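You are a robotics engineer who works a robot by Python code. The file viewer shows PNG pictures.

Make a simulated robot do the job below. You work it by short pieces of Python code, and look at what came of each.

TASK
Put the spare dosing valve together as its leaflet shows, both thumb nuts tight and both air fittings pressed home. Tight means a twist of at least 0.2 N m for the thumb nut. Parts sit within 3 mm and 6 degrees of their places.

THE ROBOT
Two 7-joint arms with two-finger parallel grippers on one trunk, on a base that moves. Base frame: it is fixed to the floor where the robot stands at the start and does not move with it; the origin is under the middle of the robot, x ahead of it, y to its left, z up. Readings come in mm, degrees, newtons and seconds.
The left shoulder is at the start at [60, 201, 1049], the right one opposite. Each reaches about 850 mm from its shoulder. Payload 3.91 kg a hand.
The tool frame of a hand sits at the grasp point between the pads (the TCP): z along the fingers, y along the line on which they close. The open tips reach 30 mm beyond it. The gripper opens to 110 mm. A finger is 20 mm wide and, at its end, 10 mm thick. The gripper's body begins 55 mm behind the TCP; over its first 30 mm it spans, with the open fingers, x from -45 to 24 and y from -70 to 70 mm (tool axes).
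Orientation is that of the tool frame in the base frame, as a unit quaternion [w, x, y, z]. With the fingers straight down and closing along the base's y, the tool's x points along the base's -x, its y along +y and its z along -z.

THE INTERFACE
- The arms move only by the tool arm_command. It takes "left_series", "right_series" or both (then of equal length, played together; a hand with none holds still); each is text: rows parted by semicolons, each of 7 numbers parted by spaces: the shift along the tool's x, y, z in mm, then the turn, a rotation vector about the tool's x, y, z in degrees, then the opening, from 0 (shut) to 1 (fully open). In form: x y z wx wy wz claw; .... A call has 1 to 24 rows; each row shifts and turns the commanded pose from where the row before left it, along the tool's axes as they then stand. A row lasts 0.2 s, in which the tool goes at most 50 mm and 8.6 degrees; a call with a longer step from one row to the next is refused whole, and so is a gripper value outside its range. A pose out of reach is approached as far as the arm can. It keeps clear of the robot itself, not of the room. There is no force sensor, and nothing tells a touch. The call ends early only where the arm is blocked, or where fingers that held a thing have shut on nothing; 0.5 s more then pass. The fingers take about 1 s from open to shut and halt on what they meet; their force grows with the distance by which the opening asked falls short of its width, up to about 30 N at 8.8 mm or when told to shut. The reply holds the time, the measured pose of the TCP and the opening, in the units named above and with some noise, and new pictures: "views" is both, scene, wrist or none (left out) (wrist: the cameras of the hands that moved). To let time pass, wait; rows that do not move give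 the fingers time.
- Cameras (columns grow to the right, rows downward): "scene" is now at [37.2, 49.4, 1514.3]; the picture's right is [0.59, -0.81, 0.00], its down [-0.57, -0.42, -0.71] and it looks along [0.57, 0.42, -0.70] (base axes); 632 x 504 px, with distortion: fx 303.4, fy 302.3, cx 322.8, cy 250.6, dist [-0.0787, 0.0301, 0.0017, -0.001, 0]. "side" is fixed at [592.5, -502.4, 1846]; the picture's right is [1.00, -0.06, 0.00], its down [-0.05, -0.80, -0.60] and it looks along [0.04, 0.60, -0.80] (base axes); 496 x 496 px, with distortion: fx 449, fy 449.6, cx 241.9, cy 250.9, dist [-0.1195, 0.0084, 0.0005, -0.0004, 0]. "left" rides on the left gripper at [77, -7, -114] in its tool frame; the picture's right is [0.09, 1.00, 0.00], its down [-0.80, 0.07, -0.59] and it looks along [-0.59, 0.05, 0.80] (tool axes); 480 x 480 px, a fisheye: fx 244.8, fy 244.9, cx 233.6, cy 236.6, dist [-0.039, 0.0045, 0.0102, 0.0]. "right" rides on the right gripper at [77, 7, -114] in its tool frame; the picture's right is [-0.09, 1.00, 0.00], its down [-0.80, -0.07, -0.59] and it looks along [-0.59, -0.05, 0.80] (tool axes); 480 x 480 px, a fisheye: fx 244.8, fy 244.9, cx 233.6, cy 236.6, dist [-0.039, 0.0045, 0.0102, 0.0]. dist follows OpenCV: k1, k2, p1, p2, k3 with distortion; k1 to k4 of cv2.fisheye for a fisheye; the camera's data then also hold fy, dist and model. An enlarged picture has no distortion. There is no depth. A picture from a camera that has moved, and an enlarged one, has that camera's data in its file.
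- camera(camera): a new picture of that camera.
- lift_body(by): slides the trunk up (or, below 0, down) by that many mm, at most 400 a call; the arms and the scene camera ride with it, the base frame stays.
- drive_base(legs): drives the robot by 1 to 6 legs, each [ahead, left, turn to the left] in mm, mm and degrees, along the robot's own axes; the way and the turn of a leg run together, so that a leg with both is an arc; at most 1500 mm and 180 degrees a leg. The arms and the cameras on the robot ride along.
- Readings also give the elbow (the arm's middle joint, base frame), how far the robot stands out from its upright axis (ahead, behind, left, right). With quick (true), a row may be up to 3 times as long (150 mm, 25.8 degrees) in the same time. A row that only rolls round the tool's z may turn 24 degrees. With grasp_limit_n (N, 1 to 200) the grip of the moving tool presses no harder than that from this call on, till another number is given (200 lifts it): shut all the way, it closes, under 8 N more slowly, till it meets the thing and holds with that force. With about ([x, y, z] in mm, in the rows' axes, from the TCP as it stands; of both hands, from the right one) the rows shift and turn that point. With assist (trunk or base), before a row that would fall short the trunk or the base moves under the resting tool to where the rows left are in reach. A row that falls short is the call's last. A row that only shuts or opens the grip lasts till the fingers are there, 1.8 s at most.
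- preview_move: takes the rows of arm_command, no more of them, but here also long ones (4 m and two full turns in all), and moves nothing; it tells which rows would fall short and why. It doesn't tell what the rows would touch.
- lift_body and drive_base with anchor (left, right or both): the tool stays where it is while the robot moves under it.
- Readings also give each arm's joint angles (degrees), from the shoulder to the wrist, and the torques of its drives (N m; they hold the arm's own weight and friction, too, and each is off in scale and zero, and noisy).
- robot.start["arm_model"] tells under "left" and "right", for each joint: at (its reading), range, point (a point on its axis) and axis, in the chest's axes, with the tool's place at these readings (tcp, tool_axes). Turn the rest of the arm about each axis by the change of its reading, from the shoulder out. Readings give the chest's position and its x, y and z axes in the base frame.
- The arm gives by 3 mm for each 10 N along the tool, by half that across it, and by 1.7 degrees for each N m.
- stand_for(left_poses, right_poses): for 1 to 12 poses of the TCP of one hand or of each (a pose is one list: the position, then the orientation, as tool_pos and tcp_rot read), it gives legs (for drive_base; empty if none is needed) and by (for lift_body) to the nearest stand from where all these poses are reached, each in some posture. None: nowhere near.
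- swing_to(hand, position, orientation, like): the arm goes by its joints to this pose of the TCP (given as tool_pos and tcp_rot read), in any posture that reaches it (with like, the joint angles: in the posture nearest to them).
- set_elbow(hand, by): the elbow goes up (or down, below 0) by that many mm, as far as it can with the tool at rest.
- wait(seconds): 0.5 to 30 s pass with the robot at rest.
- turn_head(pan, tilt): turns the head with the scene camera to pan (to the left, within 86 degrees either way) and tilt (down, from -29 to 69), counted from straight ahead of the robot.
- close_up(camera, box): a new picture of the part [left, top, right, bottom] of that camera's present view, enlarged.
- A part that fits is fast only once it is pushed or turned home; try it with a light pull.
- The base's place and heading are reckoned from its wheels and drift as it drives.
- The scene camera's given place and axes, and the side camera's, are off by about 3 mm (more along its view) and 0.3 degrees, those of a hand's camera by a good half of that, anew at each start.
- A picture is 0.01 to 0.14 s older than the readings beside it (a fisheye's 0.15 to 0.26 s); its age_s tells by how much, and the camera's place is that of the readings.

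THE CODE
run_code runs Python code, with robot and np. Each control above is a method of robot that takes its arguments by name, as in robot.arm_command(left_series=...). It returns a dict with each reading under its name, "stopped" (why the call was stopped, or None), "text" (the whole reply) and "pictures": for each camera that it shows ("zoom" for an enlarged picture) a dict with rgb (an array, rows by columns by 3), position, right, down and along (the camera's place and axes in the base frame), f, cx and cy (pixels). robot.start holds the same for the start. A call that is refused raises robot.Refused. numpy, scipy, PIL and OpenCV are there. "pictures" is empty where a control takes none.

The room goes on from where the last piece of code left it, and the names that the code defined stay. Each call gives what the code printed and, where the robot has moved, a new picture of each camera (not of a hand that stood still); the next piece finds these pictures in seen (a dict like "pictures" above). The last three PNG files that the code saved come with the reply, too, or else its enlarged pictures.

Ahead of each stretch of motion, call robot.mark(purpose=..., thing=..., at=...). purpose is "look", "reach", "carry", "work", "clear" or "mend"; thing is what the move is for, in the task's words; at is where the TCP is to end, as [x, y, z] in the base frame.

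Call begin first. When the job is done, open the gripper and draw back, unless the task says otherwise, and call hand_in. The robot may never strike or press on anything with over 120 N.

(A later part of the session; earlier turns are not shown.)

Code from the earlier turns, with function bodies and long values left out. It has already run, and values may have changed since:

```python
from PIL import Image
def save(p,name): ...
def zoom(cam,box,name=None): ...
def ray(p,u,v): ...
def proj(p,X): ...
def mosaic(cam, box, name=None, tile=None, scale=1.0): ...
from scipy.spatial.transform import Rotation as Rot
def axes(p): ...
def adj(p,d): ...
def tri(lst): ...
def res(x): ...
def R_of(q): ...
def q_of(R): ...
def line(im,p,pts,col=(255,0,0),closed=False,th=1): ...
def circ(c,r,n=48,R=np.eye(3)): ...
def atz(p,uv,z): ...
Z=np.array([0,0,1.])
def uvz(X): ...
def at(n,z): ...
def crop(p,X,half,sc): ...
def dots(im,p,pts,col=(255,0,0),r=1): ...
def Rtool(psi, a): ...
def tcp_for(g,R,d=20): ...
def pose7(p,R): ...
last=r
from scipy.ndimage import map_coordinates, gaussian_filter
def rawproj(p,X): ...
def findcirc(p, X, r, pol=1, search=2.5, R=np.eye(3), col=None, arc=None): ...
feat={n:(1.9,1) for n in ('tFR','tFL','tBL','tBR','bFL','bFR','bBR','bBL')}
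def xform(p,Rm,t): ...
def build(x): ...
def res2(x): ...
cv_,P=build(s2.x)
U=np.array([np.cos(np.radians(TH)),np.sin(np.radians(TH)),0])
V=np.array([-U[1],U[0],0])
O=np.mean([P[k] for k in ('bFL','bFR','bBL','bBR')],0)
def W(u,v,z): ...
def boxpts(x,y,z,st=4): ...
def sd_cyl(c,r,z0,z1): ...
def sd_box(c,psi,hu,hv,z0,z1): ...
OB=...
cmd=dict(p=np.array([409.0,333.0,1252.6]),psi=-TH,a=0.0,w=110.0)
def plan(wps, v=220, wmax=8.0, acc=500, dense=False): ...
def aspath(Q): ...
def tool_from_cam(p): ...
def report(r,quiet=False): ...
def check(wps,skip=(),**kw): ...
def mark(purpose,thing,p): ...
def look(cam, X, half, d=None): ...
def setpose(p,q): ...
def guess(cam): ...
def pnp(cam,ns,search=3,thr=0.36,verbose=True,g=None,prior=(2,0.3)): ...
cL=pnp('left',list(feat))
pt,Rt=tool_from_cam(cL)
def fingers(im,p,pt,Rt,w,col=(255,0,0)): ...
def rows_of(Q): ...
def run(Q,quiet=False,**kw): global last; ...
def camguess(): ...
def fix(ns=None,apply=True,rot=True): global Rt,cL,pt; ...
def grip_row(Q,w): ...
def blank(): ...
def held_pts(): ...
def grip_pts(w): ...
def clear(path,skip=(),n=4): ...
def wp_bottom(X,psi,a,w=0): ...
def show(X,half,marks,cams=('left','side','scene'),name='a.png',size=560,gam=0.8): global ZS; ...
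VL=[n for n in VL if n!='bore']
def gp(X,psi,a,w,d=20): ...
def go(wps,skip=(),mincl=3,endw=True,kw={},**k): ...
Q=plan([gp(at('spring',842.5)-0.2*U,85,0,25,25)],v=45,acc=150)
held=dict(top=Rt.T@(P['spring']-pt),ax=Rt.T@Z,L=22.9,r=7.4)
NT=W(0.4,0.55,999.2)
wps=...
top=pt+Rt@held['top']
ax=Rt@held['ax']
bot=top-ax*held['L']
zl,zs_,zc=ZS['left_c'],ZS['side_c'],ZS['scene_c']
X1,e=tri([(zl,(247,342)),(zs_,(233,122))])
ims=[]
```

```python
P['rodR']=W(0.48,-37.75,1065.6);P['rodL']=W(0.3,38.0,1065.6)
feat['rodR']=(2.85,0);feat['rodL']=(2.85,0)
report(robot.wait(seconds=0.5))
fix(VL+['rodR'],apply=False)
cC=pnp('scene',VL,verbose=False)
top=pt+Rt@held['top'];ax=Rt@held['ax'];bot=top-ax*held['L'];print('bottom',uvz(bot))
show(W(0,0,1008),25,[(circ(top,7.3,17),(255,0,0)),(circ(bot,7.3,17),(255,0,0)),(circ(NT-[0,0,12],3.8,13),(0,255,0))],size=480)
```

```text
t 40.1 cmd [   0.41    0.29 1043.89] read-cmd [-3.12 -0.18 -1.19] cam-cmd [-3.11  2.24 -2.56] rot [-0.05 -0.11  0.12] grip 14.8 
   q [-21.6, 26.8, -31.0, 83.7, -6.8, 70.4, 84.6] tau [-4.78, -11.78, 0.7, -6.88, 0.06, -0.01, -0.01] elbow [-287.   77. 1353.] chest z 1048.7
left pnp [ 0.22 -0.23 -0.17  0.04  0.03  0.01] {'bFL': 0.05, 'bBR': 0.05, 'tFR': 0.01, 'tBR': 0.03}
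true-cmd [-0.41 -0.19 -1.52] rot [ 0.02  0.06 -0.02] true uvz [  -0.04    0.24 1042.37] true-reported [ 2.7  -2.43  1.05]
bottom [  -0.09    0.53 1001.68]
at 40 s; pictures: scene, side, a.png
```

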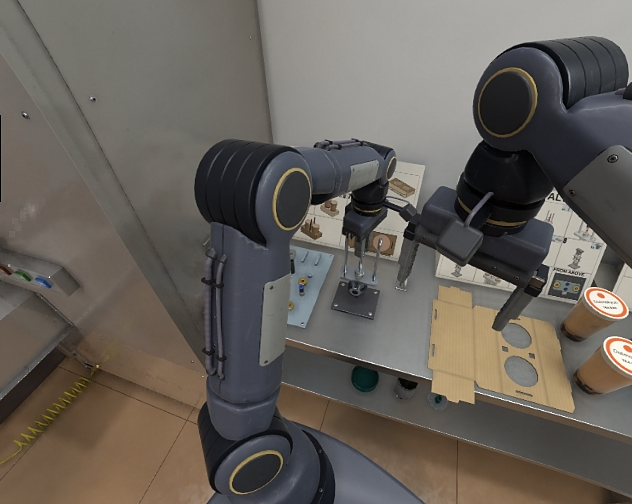

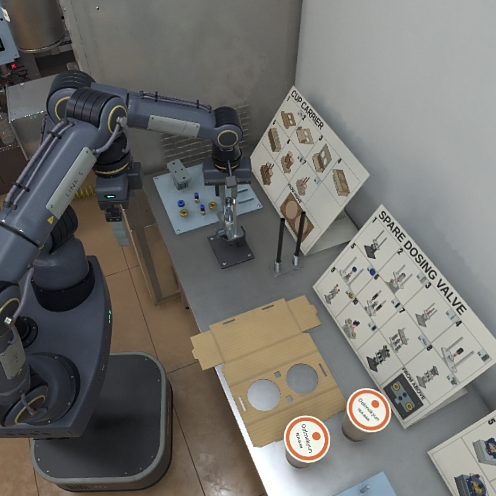

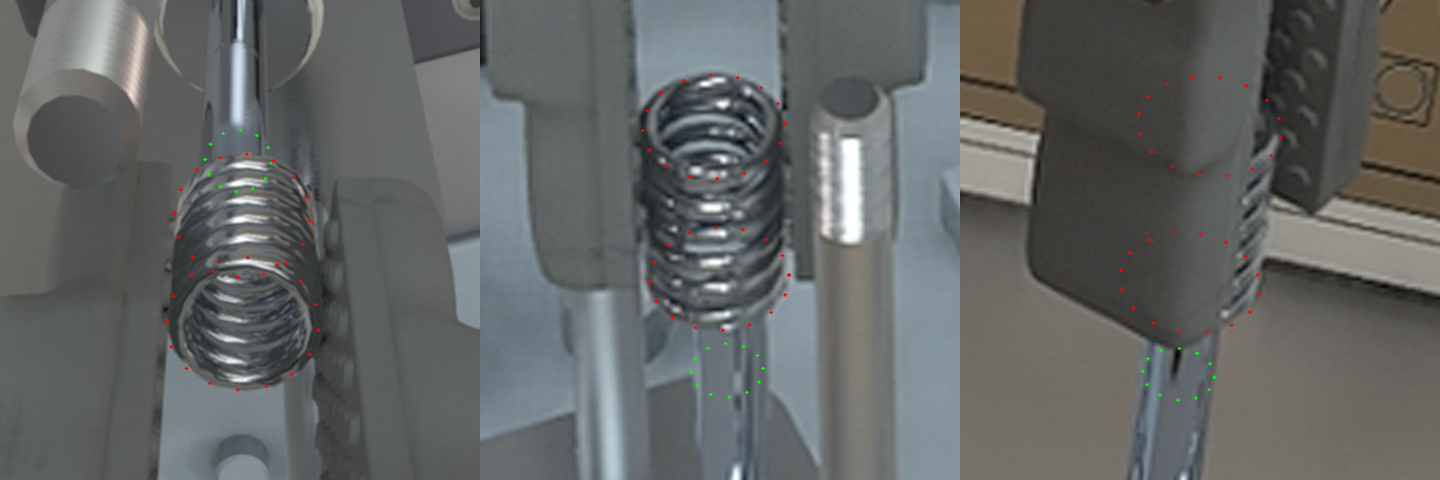

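```python
def settle(ns=None,**k):
    global cC
    report(robot.wait(seconds=0.5));fix(ns,apply=False,**k);cC=pnp('scene',['bFL','bFR','bBL','bBR','tFR','tBR'],verbose=False)
def part():
    top=pt+Rt@held['top'];ax=Rt@held['ax'];bot=top-ax*held['L'];print('held top',uvz(top),'bottom',uvz(bot));return top,bot,ax
cmd['p']=pt.copy()
go([(cmd['p']+1.0*U+[0,0,-1],70,0,0),(cmd['p']+1.0*U+[0,0,-26.5],70,0,0)],skip=('needle_in',),v=25,acc=50,endw=False,kw=dict(quiet=True))
settle(VL)
top,bot,ax=part()
show(W(0,0,988),25,[(circ(top,7.3,17),(255,0,0)),(circ(bot,7.3,17),(255,0,0))],size=400)
```

```text
8 rows; clearance [('rodL', 9.5), ('rodR', 9.7), ('sleeve_in', 34.9), ('flange', 44.7)] every row is in reach
t 42.5 cmd [   0.96    0.24 1015.87] read-cmd [ 0.14  0.98 -1.87] cam-cmd [-1.44  2.27 -2.  ] rot [-0.17 -0.1   0.09] grip 14.8 
   q [-20.0, 28.9, -30.7, 85.9, -6.1, 66.0, 84.0] tau [-5.03, -12.36, 0.64, -6.69, 0.03, -0.07, -0.03] elbow [-280.   72. 1349.] chest z 1048.7
left pnp [ 0.13 -0.19 -0.12  0.04  0.03  0.  ] {'bFL': 0.05, 'bBR': 0.09, 'tFR': 0.04, 'tBR': 0.07}
true-cmd [ 1.77 -0.23 -1.1 ] rot [ 0.09  0.14 -0.01] true uvz [   2.56   -0.55 1014.77] true-reported [ 3.21 -2.5   0.9 ]
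held top [  2.53  -0.2  996.98] bottom [  2.48  -0.19 974.08]
at 43 s; pictures: scene, left, side, a.png
```

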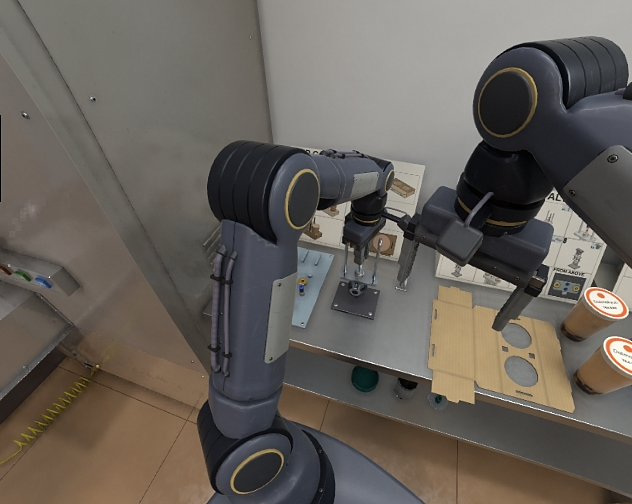

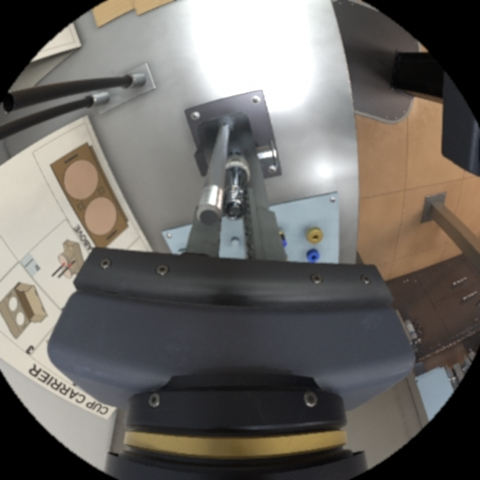

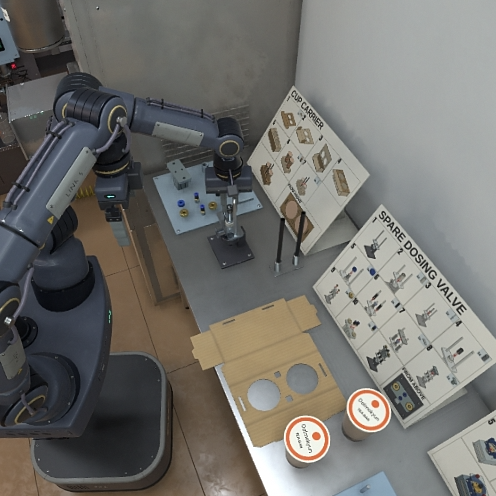

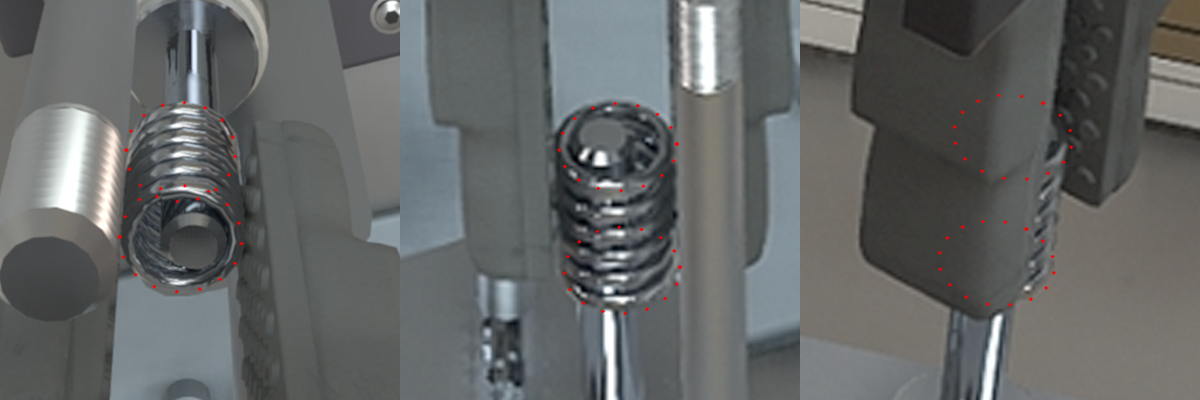

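```python
feat.pop('rodR');feat.pop('rodL')
cmd['p']=(cmd['p']+pt)/2
mark('clear','spring',cmd['p']+[0,0,30])
run(grip_row([],28),quiet=True);held={}
OB['spring_in']=sd_cyl(O,10,900,967)
mark('reach','blue ring',gp(at('blue',834),80,0,34,25)[0])
wps=[gp(W(0,0,1018),70,0,28,25),gp(W(-50,15,1045),70,0,29,25),gp(W(-80,110,1010),75,0,33,25),gp(at('blue',905)-6*V,80,0,34,25),gp(at('blue',870),80,0,34,25),gp(at('blue',850),80,0,34,25)]
go(wps,v=170,acc=300,endw=False,kw=dict(quiet=True))
settle()
print('ring top in tool',Rt.T@(P['blue']-pt))
show(at('blue',835),25,[(circ(P['blue'],10.3,17),(255,0,0)),(circ(P['blue']-[0,0,0.7],4.4,13),(255,0,0))],cams=('left',),size=440,name='b.png')
show(W(0,0,972),40,[(circ(NT,3.0,13),(255,0,0)),(circ(W(0,0.3,967),7.3,17),(0,255,0))],cams=('side','scene'),size=440)
Image.fromarray(np.hstack([np.array(Image.open('b.png')),np.array(Image.open('a.png'))])).save('a.png')
import os;os.remove('b.png')
```

```text
15 rows; clearance [('needle_in', 8.5), ('blue', 9.3), ('rodR', 9.5), ('rodL', 9.6)] every row is in reach
t 47.3 cmd [-79.78 210.64 875.  ] read-cmd [-3.18 -0.02 -1.1 ] cam-cmd [-1.61  1.52 -2.38] rot [ 0.05 -0.14  0.06] grip 35.0 
   q [6.8, 26.3, -38.0, 107.9, 1.1, 37.3, 58.1] tau [-3.71, -11.29, -0.05, -4.56, 0.03, -0.01, -0.02] elbow [-260.  142. 1330.] chest z 1048.7
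left pnp [ 0.11 -0.1  -0.01  0.04  0.04  0.01] {'tFR': 0.01, 'fit1': 0.05, 'fit2': 0.05, 'sp2': 0.01}
true-cmd [ 0.99 -1.08  0.19] rot [ 0.09 -0.04 -0.06] true uvz [-79.19 209.3  875.19] true-reported [ 2.59 -2.6   2.57]
ring top in tool [-1.16  0.84 37.55]
at 47 s; pictures: scene, left, side, a.png
```

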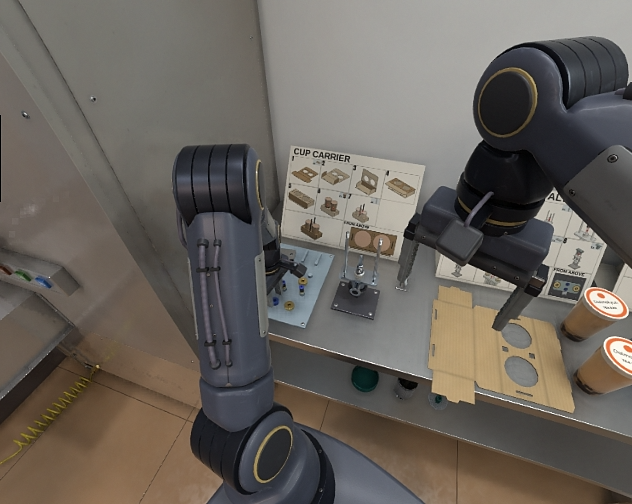

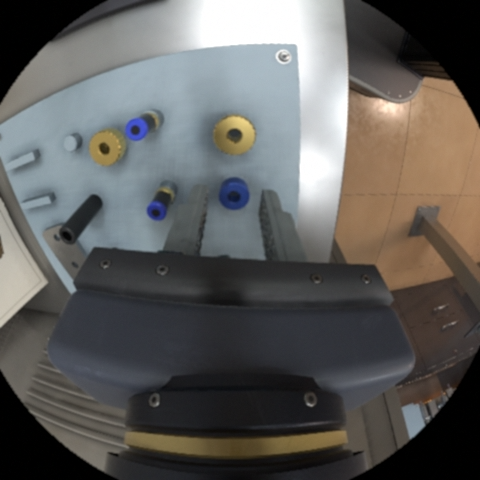

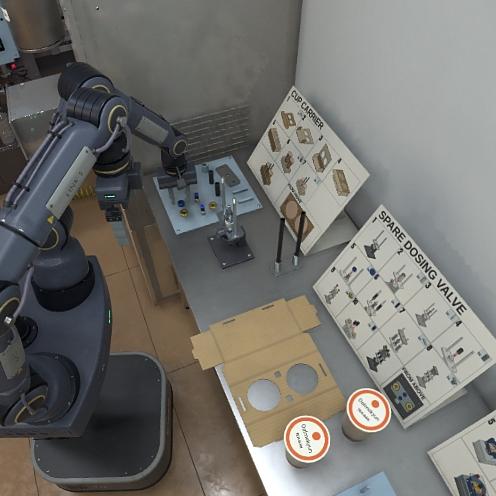

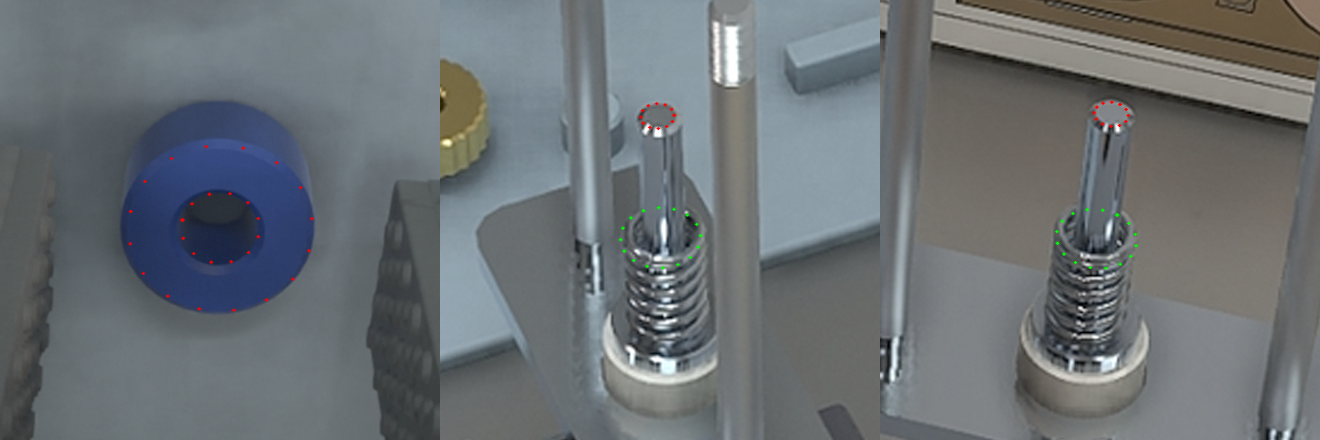

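```python
cmd['p']=0.3*cmd['p']+0.7*pt
Q=plan([gp(at('blue',834.6)+0.3*U,80,0,31,25)],v=45,acc=150)
run(grip_row(Q,0),grasp_limit_n=15)
fix(apply=False)
print('ring top in tool',Rt.T@(P['blue']-pt))
show(at('blue',835),20,[(circ(P['blue'],10.3,17),(255,0,0)),(circ(P['blue']-[0,0,0.7],4.4,13),(255,0,0))],cams=('left',),size=440)
o=findcirc(ZS['left'],P['blue']-[0,0,0.7],4.4,1,search=2);print(o,uvz(atz(ZS['left'],o[0],836.9)),uvz(P['blue']))
```

```text
t 49.4 cmd [-79.48 210.64 859.6 ] read-cmd [-2.97  3.59 -1.3 ] cam-cmd [-2.26  2.66 -2.03] rot [ 0.08 -0.12  0.16] grip 21.0 
   q [9.0, 28.4, -36.7, 107.8, 2.6, 35.2, 56.6] tau [-4.02, -11.85, -0.05, -4.4, 0.01, 0.04, 0.02] elbow [-247.  140. 1319.] chest z 1048.7
left pnp [-0.05 -0.02 -0.02  0.01 -0.01 -0.  ] {'tFR': 0.01, 'fit1': 0.02, 'fit2': 0.02, 'sp2': 0.02}
true-cmd [0.29 0.74 0.83] rot [ 0.16 -0.21 -0.01] true uvz [-78.96 211.24 860.43] true-reported [ 2.55 -1.91  2.86]
ring top in tool [ 0.79  0.79 22.78]
(array([244.59, 260.12]), np.float64(4.691663952789289), np.float64(0.22567979648542794)) [-79.68 211.16 836.9 ] [-79.78 210.64 837.64]
at 49 s; pictures: scene, left, side, a.png
```

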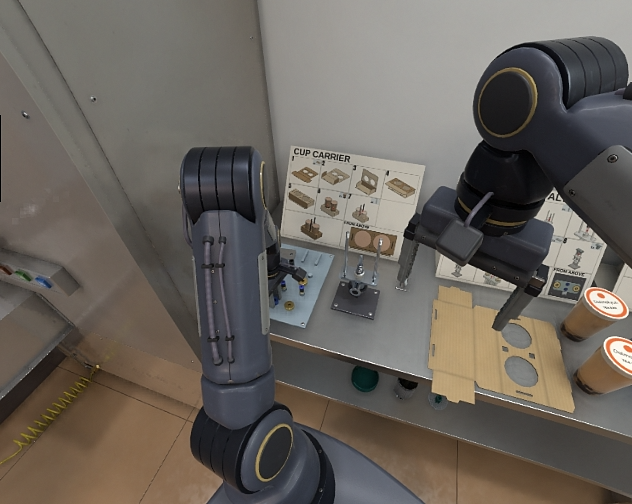

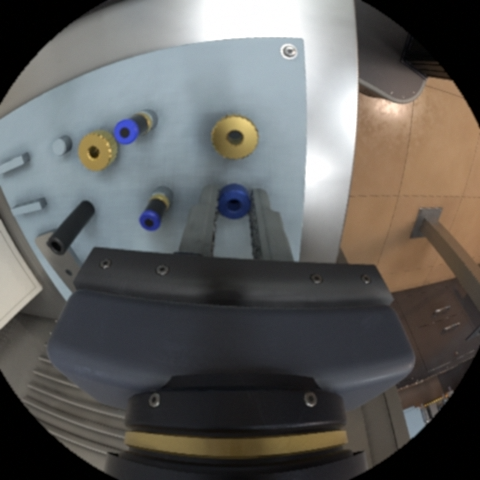

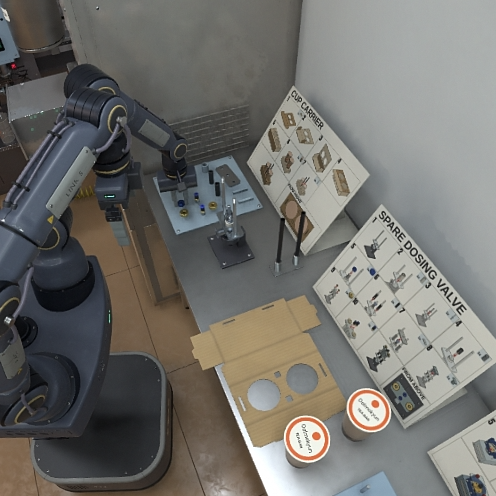

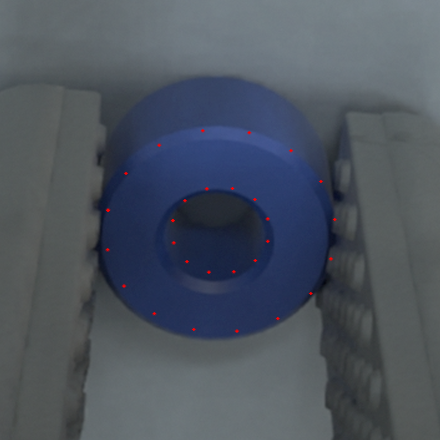

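```python
held=dict(top=np.array([0.4,0.3,22.8]),ax=np.array([0,0,-1.]),L=11.3,r=10.8)
del OB['blue']
NT=W(0.6,0.55,999.2)
wps=[(cmd['p']+[0,0,42]-4*V,80,0,0),wp_bottom(W(-80,120,995),76,0),wp_bottom(W(-52,22,1045),71,0),wp_bottom(NT+[0,0,22]-3*U,70,0),wp_bottom(NT+[0,0,4.5],70,0)]
mark('carry','blue ring onto the needle',wp_bottom(NT+[0,0,-20],70,0)[0])
go(wps,skip=('tray',),v=170,acc=250,endw=False,kw=dict(quiet=True))
settle(VL)
top,bot,ax=part()
show(W(0,0,1003),22,[(circ(top,10.3,17),(255,0,0)),(circ(top-0.7*ax,4.4,13),(255,0,0)),(circ(bot+0.7*ax,10.8,17),(255,0,0)),(circ(NT-[0,0,16],3.8,13),(0,255,0))],size=440)
```

```text
16 rows; clearance [('needle_in', 7.6), ('fit1', 15.8), ('nut1', 19.6), ('rodL', 20.2)] every row is in reach
t 53.4 cmd [   1.02    0.82 1037.8 ] read-cmd [-1.83  3.01  0.  ] cam-cmd [-3.08  3.68 -1.83] rot [-0.16 -0.14  0.36] grip 21.0 
   q [-22.8, 27.5, -33.5, 84.1, -5.3, 69.6, 83.4] tau [-4.93, -11.67, 0.56, -6.85, 0.04, -0.04, -0.01] elbow [-289.   72. 1355.] chest z 1048.3
left pnp [ 0.34 -0.48 -0.28  0.09  0.05  0.01] {'bFL': 0.05, 'bBR': 0.14, 'tFR': 0.07, 'tBR': 0.11}
true-cmd [-0.15  0.41 -0.12] rot [ 0.1  -0.    0.16] true uvz [   1.01    1.26 1037.68] true-reported [ 2.93 -3.27  1.72]
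held top [   0.6     1.02 1014.88] bottom [   0.61    1.04 1003.58]
at 53 s; pictures: scene, left, side, a.png
```

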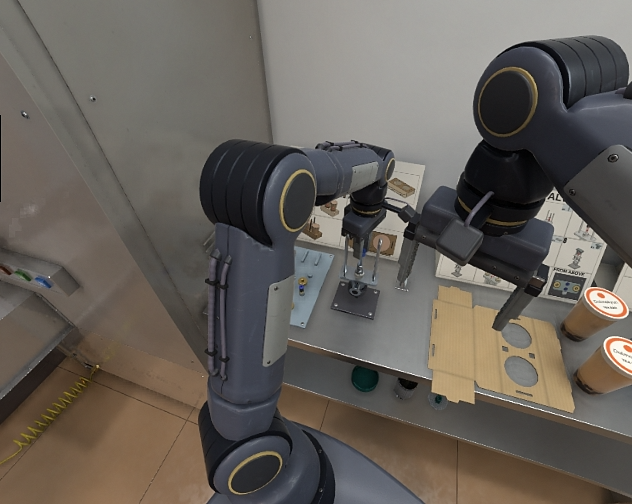

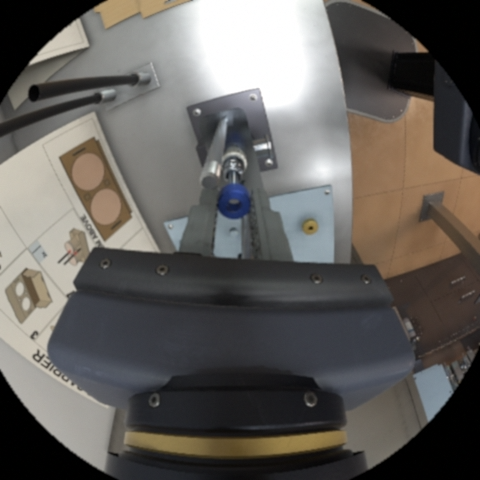

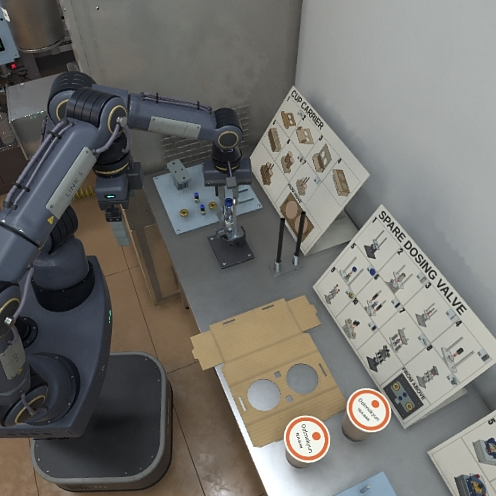

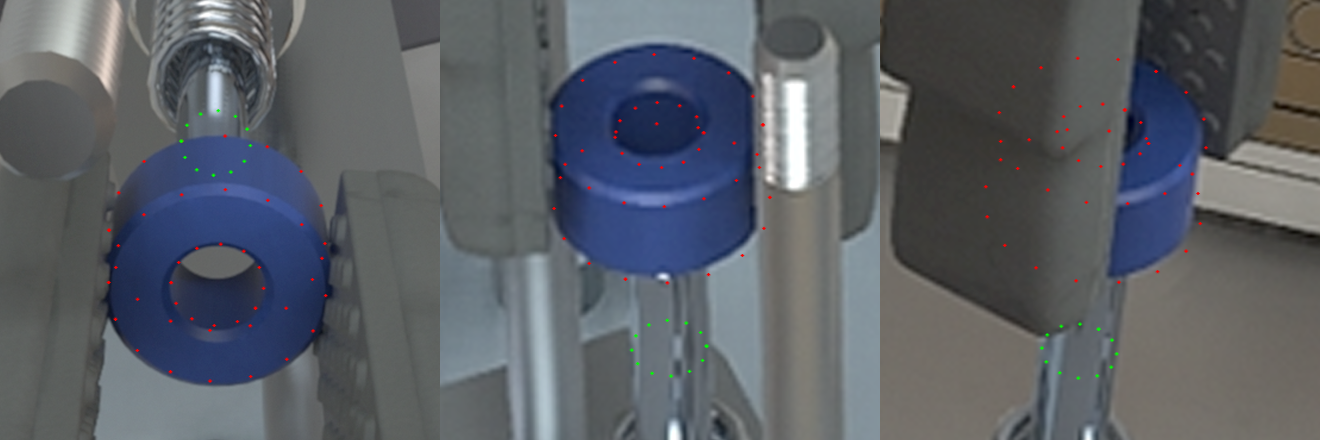

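```python
go([(cmd['p']-0.8*V+[0,0,-1],70,0,0),(cmd['p']-0.8*V+[0,0,-25],70,0,0)],skip=('needle_in',),v=20,acc=50,endw=False,kw=dict(quiet=True))
settle(VL)
top,bot,ax=part()
show(W(0,0,985),22,[(circ(top,10.3,17),(255,0,0))],size=400)
```

```text
9 rows; clearance [('rodR', 8.2), ('rodL', 8.3), ('spring_in', 11.7), ('sleeve_in', 38.4)] every row is in reach
t 56.1 cmd [   1.02    0.02 1012.8 ] read-cmd [-3.18  1.27  0.4 ] cam-cmd [-5.3   2.32  0.44] rot [-0.18 -0.29  0.26] grip 21.0 
   q [-21.8, 28.9, -33.3, 86.7, -4.8, 65.5, 83.2] tau [-4.73, -11.79, 0.52, -6.55, 0.05, -0.02, -0.02] elbow [-282.   67. 1347.] chest z 1048.3
left pnp [ 0.34 -0.36 -0.24  0.07  0.05  0.01] {'bFL': 0.06, 'bBR': 0.17, 'tFR': 0.08, 'tBR': 0.13}
true-cmd [-1.23  0.3   1.11] rot [ 0.   -0.06  0.15] true uvz [  -0.05    0.7  1013.91] true-reported [ 4.07 -2.02  0.67]
held top [ -0.45   0.42 991.11] bottom [ -0.44   0.42 979.81]
at 56 s; pictures: scene, left, side, a.png
```

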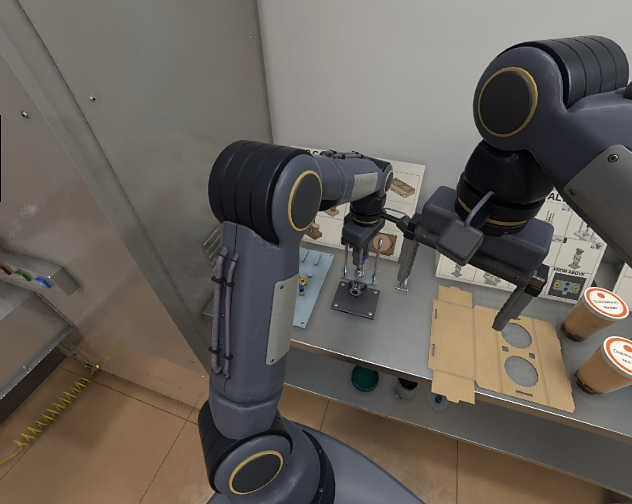

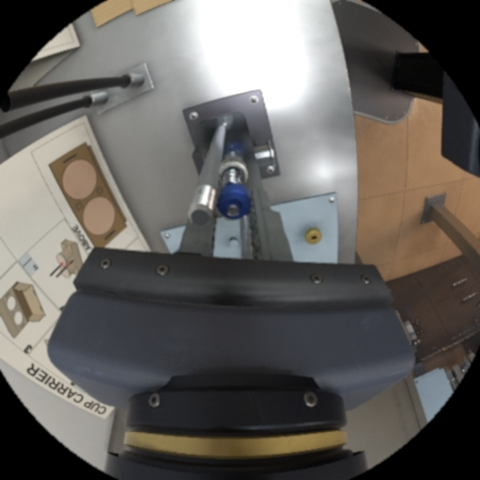

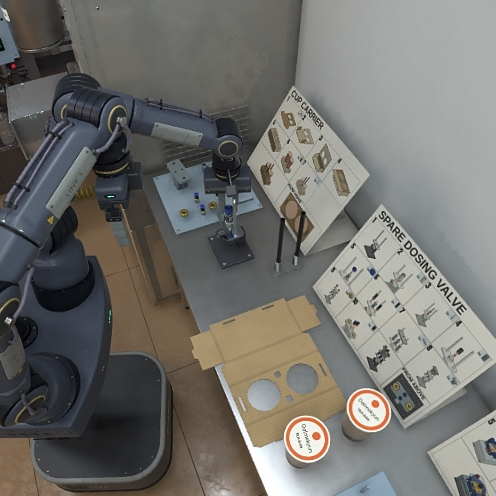

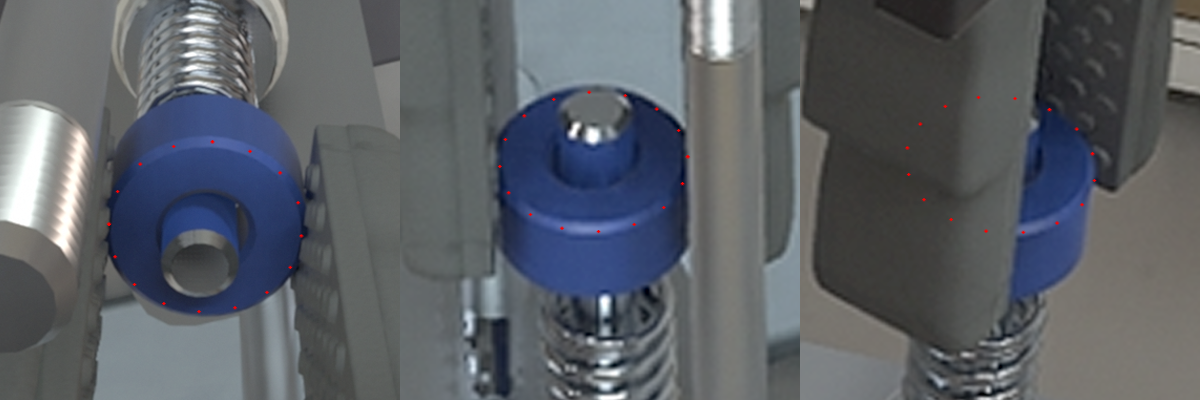

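```python
mark('clear','blue ring',cmd['p']+[0,0,30])
run(grip_row([],31),quiet=True);held={}
OB['spring_in']=sd_cyl(O,11,900,978.5)
mark('reach','first black spacer',gp(at('sp2',866),75,0,28,25)[0])
wps=[gp(W(0,0,1018),70,0,31,25),gp(W(6,12,1078),70,0,30,25),gp(W(16,60,1086),71,0,29,25),gp(W(36,175,1000),74,0,28,25),gp(at('sp2',925),75,0,28,25),gp(at('sp2',887),75,0,28,25)]
go(wps,v=170,acc=300,endw=False,kw=dict(quiet=True))
settle()
print('top in tool',Rt.T@(P['sp2']-pt))
def show2(*specs):
    ims=[]
    for X,half,marks,cams in specs:
        show(X,half,marks,cams=cams,size=400);ims.append(np.array(Image.open('a.png')))
    Image.fromarray(np.hstack(ims)).save('a.png')
show2((W(0,0,972),40,[(circ(NT,3.0,13),(255,0,0)),(circ(W(0.3,0.3,978.3),10.3,17),(0,255,0))],('side','scene')),(at('sp2',868),25,[(circ(P['sp2'],7.3,17),(255,0,0))],('left',)))
```

```text
15 rows; clearance [('spring_in', 5.9), ('rodR', 8.3), ('rodL', 8.4), ('sp2', 8.8)] every row is in reach
t 61.3 cmd [ 39.64 206.   912.  ] read-cmd [-5.94  0.42  0.6 ] cam-cmd [-5.02  2.9  -0.74] rot [-0.13 -0.31 -0.28] grip 27.6 
   q [8.9, 36.3, -34.2, 80.5, 4.3, 55.8, 56.0] tau [-5.17, -15.2, -0.29, -6.13, 0.04, -0.04, -0.03] elbow [-212.  127. 1291.] chest z 1048.3
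left pnp [-0.15 -0.44 -0.14  0.14 -0.04 -0.03] {'tFR': 0.02, 'tBR': 0.01, 'cylR': 0.09, 'fit1': 0.07, 'fit2': 0.07, 'sp2': 0.07}
true-cmd [-2.77 -0.47  2.62] rot [-0.1  -0.22 -0.35] true uvz [ 36.87 206.46 914.62] true-reported [ 2.25 -3.36  3.36]
top in tool [-0.37 -2.65 38.85]
at 61 s; pictures: scene, left, side, a.png
```

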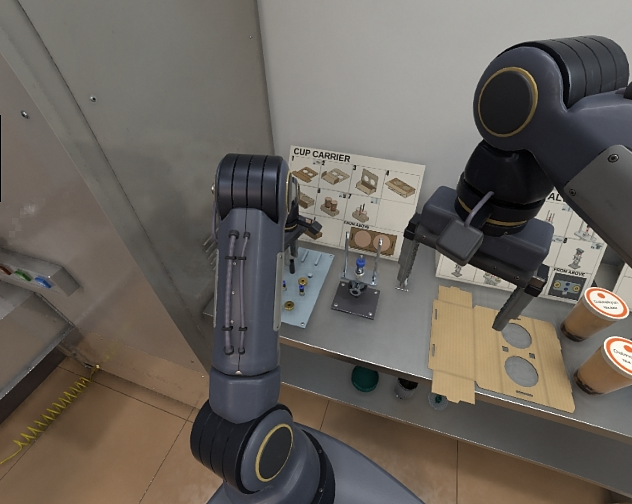

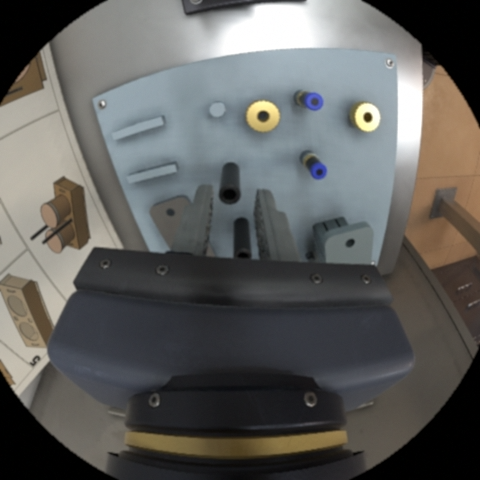

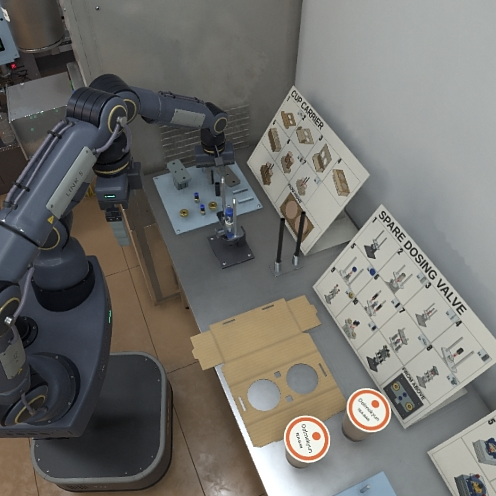

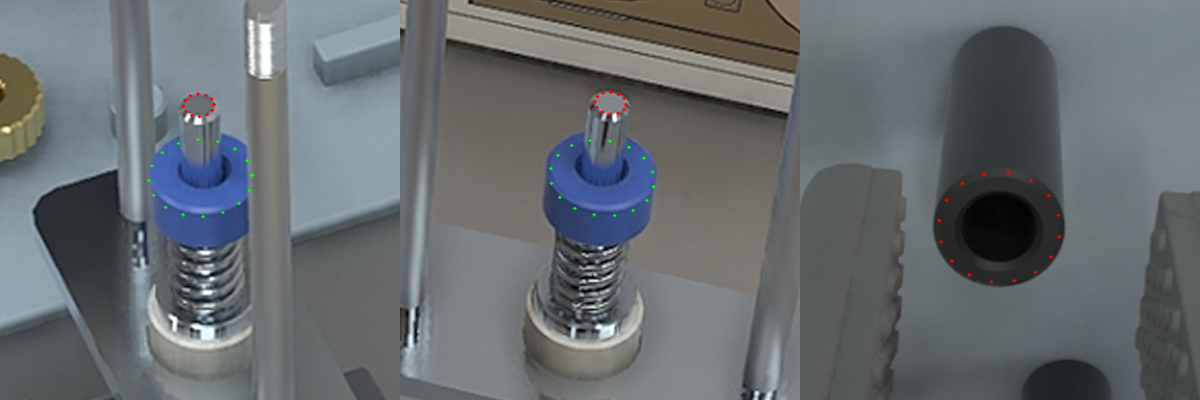

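```python
OFF=np.array([3.55,-5.49,0.11]);ES=[(2.87,-4.64,1.64),(1.97,-4.62,0.53),(3.74,-4.85,-0.57),(3.85,-5.81,0.17),(3.84,-4.75,0.94),(3.4,-5.08,0),(2.32,-5.19,1.22)]
def note_err():
    ES.append(tuple(OFF+pt-cmd['p']));print('E',np.array(ES[-1]),'mean',np.mean(ES[-10:],0))
def rebase(k=0.4):
    global OFF
    new=(1-k)*np.mean(ES[-10:],0)+k*np.array(ES[-1]);cmd['p']=cmd['p']+new-OFF;OFF=new
note_err();rebase(0.5)
Q=plan([gp(at('sp2',880),75,0,28,25),gp(at('sp2',866),75,0,25,25)],v=45,acc=150)
run(grip_row(Q,0),grasp_limit_n=15)
feat.pop('sp2')
fix(apply=False);note_err()
z=setpose(look('left',P['sp2'],14),cL);o=findcirc(z,P['sp2'],4.3,1,search=2.5);Xh=atz(z,o[0],P['sp2'][2]);print(o,uvz(Xh),uvz(P['sp2']),'in tool',Rt.T@(Xh-pt))
show(at('sp2',855),30,[(circ(Xh,4.3,13),(255,0,0)),(circ(Xh-[0,0,48.8],7.6,17),(255,0,0))],cams=('left','side'),size=400)
```

```text
E [ 0.78 -5.96  2.73] mean [ 2.85 -5.11  0.83]
t 63.5 cmd [ 39.64 206.   891.  ] read-cmd [-0.84  1.62 -1.9 ] cam-cmd [-0.61  3.13 -2.25] rot [-0.15 -0.21  0.31] grip 14.7 
   q [10.5, 39.2, -33.5, 80.1, 5.5, 53.4, 55.9] tau [-5.36, -15.77, -0.37, -6.31, 0.05, -0.25, 0.02] elbow [-201.  125. 1279.] chest z 1048.3
left pnp [ 0.22 -0.2   0.    0.07  0.06  0.  ] {'tBR': 0.01, 'fit1': 0.05, 'fit2': 0.05}
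true-cmd [ 1.11  0.43 -0.12] rot [-0.09 -0.11  0.22] true uvz [ 40.84 206.05 890.88] true-reported [ 1.72 -2.7   2.13]
E [ 2.92 -5.1   1.67] mean [ 2.85 -5.11  0.93]
(array([247.61, 255.59]), np.float64(4.554394446967373), np.float64(0.33351299543990803)) [ 40.3  205.13 875.78] [ 39.64 206.   875.78] in tool [ 1.01  0.31 15.1 ]
at 64 s; pictures: scene, left, side, a.png
```

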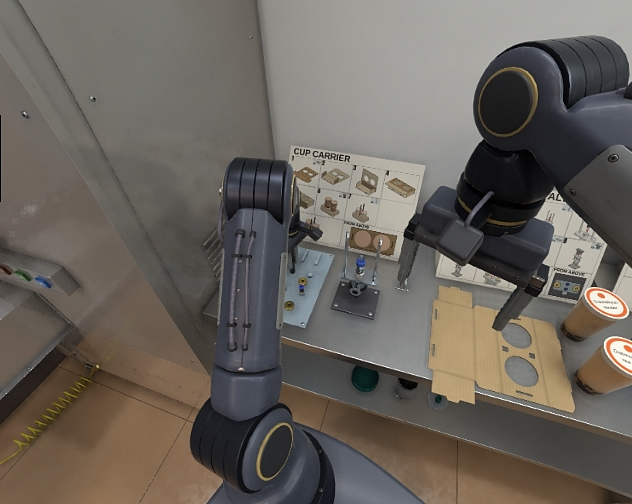

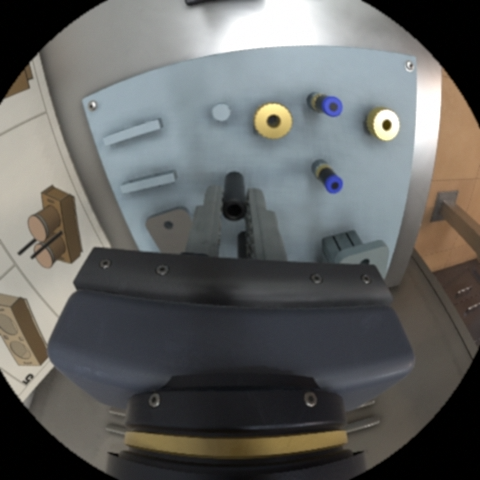

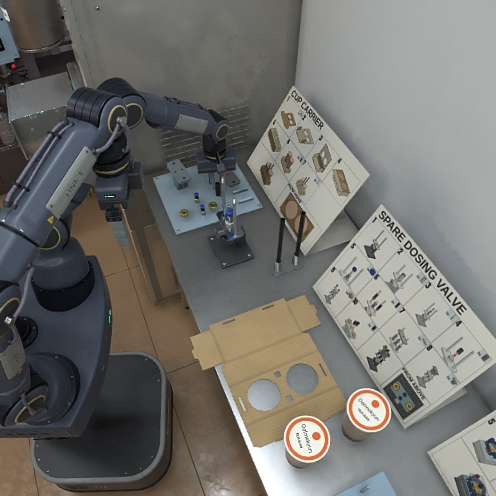

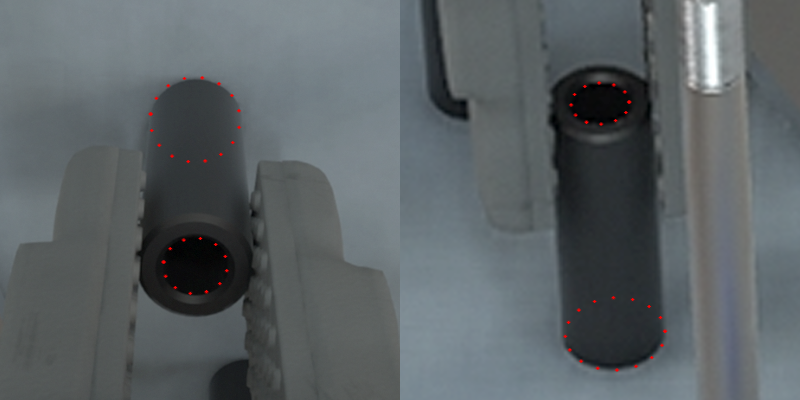

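```python
held=dict(top=np.array([0.8,0.3,15.1]),ax=np.array([0,0,-1.]),L=49.4,r=7.6)
del OB['sp2'];rebase(0)
T=P['rodR']
wps=[(cmd['p']+[0,0,60],75,0,0),wp_bottom(W(26,120,1040),73,0),wp_bottom(W(8,20,1098),70,0),wp_bottom(T+[0,0,20]+3*V,70,0),wp_bottom(T+[0,0,4.5],70,0)]
mark('carry','first black spacer onto the right rod',wp_bottom(T+[0,0,-112],70,0)[0])
go(wps,skip=('tray',),v=190,acc=280,endw=False,kw=dict(quiet=True))
settle(VL);note_err()
top,bot,ax=part()
show(T+[0,0,8],20,[(circ(bot+0.7*ax,7.6,17),(255,0,0)),(circ(T-[0,0,10],3.8,13),(0,255,0))],size=440)
```

```text
15 rows; clearance [('rodR', 6.0), ('rodL', 25.7), ('nut2', 35.6), ('sp1', 37.8)] every row is in reach
t 68.1 cmd [   1.04  -37.1  1134.6 ] read-cmd [-3.75  4.31 -1.2 ] cam-cmd [-3.25  6.32 -2.72] rot [-0.15 -0.28  0.3 ] grip 14.7 
   q [-27.4, 26.9, -31.6, 69.1, -6.3, 86.7, 88.2] tau [-4.89, -11.1, 0.71, -7.22, 0.05, -0.06, -0.01] elbow [-301.   64. 1356.] chest z 1048.3
left pnp [ 0.37 -0.65 -0.38  0.09  0.05  0.  ] {'bFL': 0.07, 'bFR': 0.04, 'bBL': 0.02, 'bBR': 0.07, 'tFR': 0.06, 'tBR': 0.06}
true-cmd [ 0.03  3.26 -1.65] rot [0.19 0.05 0.28] true uvz [   2.12  -34.02 1132.95] true-reported [ 3.28 -3.05  1.07]
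E [ 2.89 -1.85 -0.73] mean [ 2.86 -4.78  0.76]
held top [   1.57  -34.62 1117.84] bottom [   1.58  -34.45 1068.44]
at 68 s; pictures: scene, left, side, a.png
```

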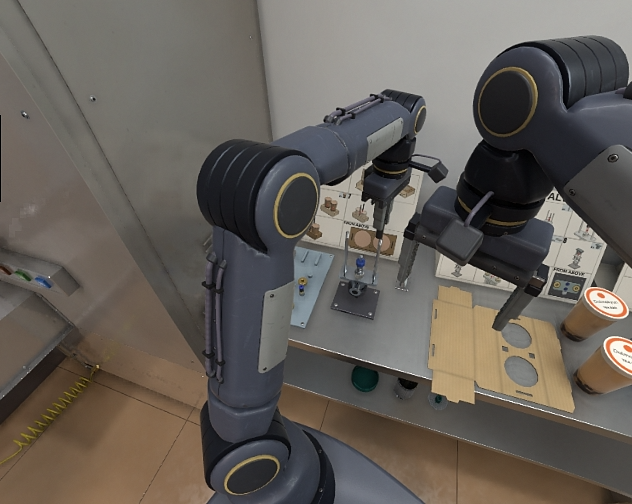

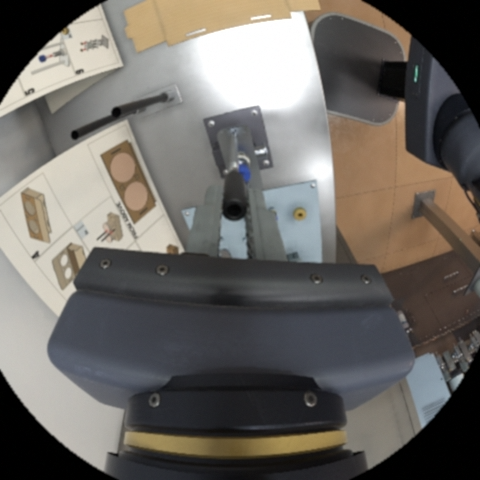

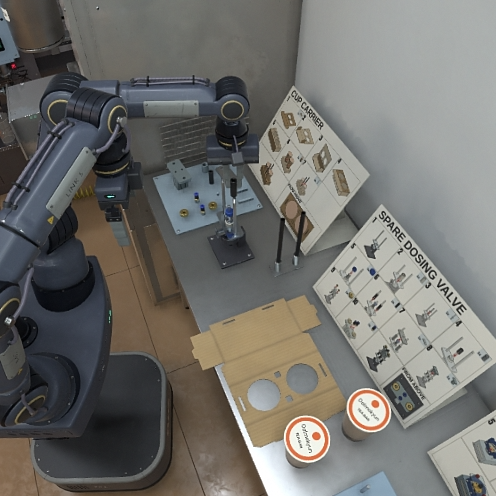

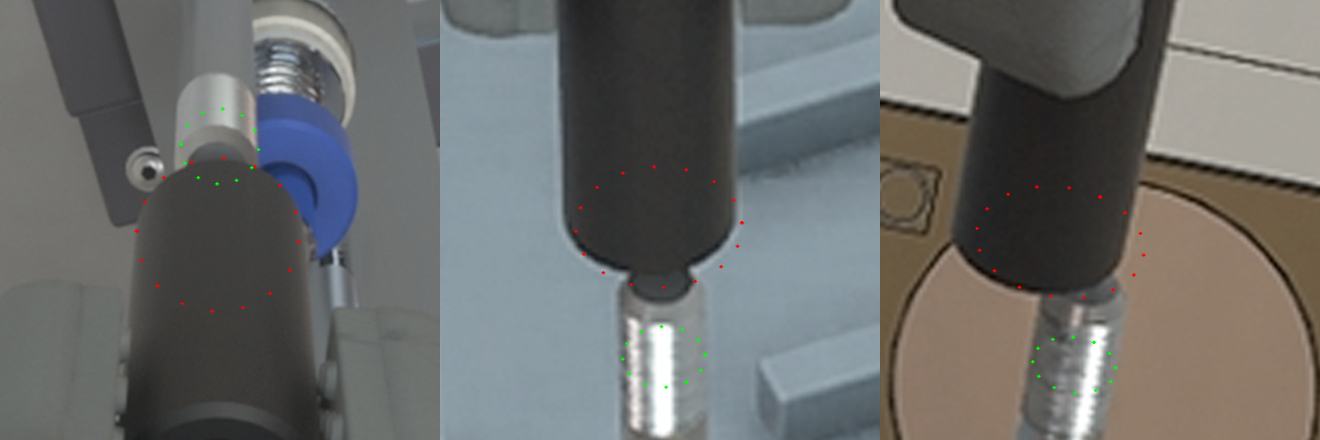

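```python
print('rod top pred',proj(ZS['left_c'],T))
def edges(z,X,r,ax=Z,span=3,search=7,pol=0):
    # lateral offset (mm) of an upright round bar near X from its two outlines; returns (offset, radius, direction)
    los=np.array(X)-z['position'];lat=np.cross(los,ax);lat/=np.linalg.norm(lat)
    ss=np.arange(-r-search,r+search,0.05);hs=np.linspace(-span,span,15)
    uv=proj(z,np.array(X)+ss[None,:,None]*lat+hs[:,None,None]*ax)
    im=z['rgb'].astype(float);pr=np.stack([map_coordinates(im[...,c],[uv[...,1],uv[...,0]],order=1).mean(0) for c in range(3)],1)
    g=gaussian_filter(pr,(4,0),order=(1,0));gm=np.linalg.norm(g,axis=1);gs=g.mean(1)
    a,b=(gm,gm) if pol==0 else (np.maximum(-gs*pol,0),np.maximum(gs*pol,0))
    best=(0,0,0)
    for k in range(int((2*r-0.6)/0.05),int((2*r+0.6)/0.05)):
        v=np.sqrt(a[:-k]*b[k:]);i=v.argmax()
        if v[i]>best[0]: best=(v[i],(ss[i]+ss[i+k])/2,k*0.025)
    return best[1],best[2],lat
def bar(X,r,cams=('side','scene'),**k):
    A=[];b=[];rs=[]
    for c in cams:
        o,rr,lat=edges(ZS[c],X,r,**k);A.append(lat[:2]);b.append(o);rs.append(round(rr,2))
    d=np.linalg.lstsq(np.array(A),np.array(b),rcond=None)[0];return np.array(X)+np.r_[d,0],rs
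for i in range(2):
    Xb,rs=bar(bot+5*ax,7.6,pol=1);Xr,rs2=bar(T-[0,0,10],3.8,search=2);print('spacer',uvz(Xb),rs,'rod',uvz(Xr),rs2)
    if i: break
    settle(VL);top,bot,ax=part()
    show(T+[0,0,8],20,[(circ(bot+0.7*ax,7.6,17),(255,0,0)),(circ(T,2.85,13),(0,255,0))],size=440)
```

```text
rod top pred [219.71 185.88]
spacer [   1.37  -32.55 1073.44] [7.83, 7.78] rod [   1.26  -36.91 1055.6 ] [3.58, 3.5]
t 68.6 cmd [   1.04  -37.1  1134.6 ] read-cmd [-3.65  4.21 -1.2 ] cam-cmd [-3.25  6.22 -2.72] rot [-0.15 -0.27  0.3 ] grip 14.7 
   q [-27.4, 26.9, -31.6, 69.1, -6.3, 86.7, 88.2] tau [-4.9, -11.17, 0.66, -7.14, 0.05, -0.05, -0.02] elbow [-301.   64. 1356.] chest z 1048.3
left pnp [ 0.31 -0.57 -0.39  0.08  0.04  0.01] {'bFL': 0.08, 'bFR': 0.05, 'bBL': 0.04, 'bBR': 0.09, 'tFR': 0.07, 'tBR': 0.06}
true-cmd [-0.01  3.24 -1.71] rot [0.19 0.04 0.28] true uvz [   2.07  -34.03 1132.89] true-reported [ 3.24 -2.98  1.01]
held top [   1.52  -34.63 1117.79] bottom [   1.54  -34.47 1068.39]
spacer [   1.37  -32.62 1073.39] [7.83, 7.78] rod [   1.26  -36.91 1055.6 ] [3.58, 3.5]
at 69 s; pictures: scene, side, a.png
```

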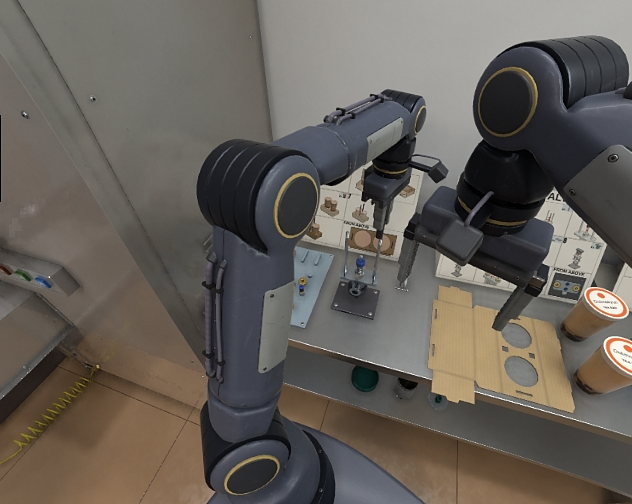

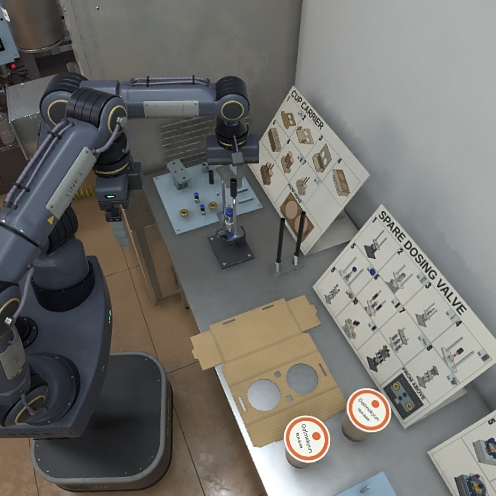

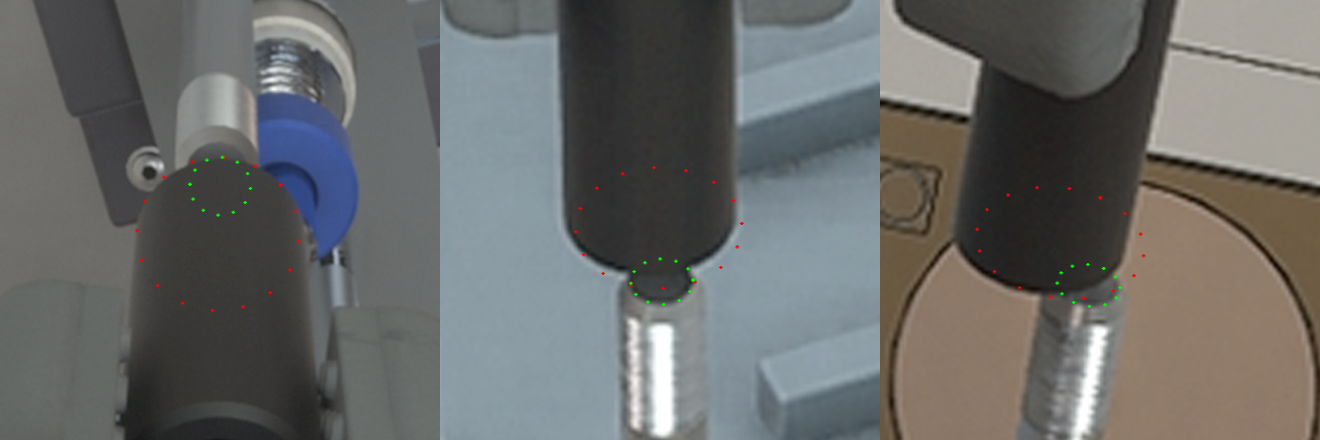

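```python
for d in (5,15,30,60,100):
    Q=plan([(cmd['p']-d*V,70,0,0)],v=100)
    print(d,robot.preview_move(left_series='; '.join(rows_of(Q)))['text'])
print(last['text'])
z=ZS['left'];print(findcirc(z,T,2.85,0,search=2.5),proj(z,T))
blank()
```

```text
5 every row is in reach
15 every row is in reach
30 every row is in reach
60 every row is in reach
100 every row is in reach
t: 67.6
left_tool_pos: [621.3, 243.1, 1133.9]
left_tcp_rot: [0.002, -0.701, 0.713, -0.002]
left_grip_width: 14.7
left_joint angles: [-27.5, 27.0, -31.5, 69.1, -6.3, 86.7, 88.3]
left_joint torques: [-4.44, -11.66, 0.6, -6.94, 0.01, -0.01, -0.07]
left_elbow: [305.6, 236.4, 1356.5]
right_tool_pos: [414.8, 53.6, 1249.5]
right_tcp_rot: [-0.001, 0.001, 1.0, -0.001]
right_grip_width: 109.8
right_joint angles: [-46.8, 24.7, 16.6, 68.4, -16.4, 105.5, 61.1]
right_joint torques: [-3.8, -8.68, 1.87, -7.15, -0.08, 0.12, -0.04]
right_elbow: [265.8, -210.4, 1369.6]
left joints allow a turn about the tool's z of: [280.0, -100.0]
trunk travel left (down, up): [-492.0, 98.0]
robot x, y, heading: [110.2, -0.9, -0.1]
stands out: [567.0, 287.0, 296.0, 298.0]
chest position: [111.7, 0.2, 1048.3]
chest axes: [[1.0, -0.0012, -0.0017], [0.0012, 1.0, -0.0005], [0.0017, 0.0005, 1.0]]
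head pan, tilt: [36.3, 44.7]
(array([233.9 , 209.97]), np.float64(2.8420214655946343), np.float64(0.17007750051138945)) [235.63 219.92]
at 69 s; pictures: scene, side, a.png
```

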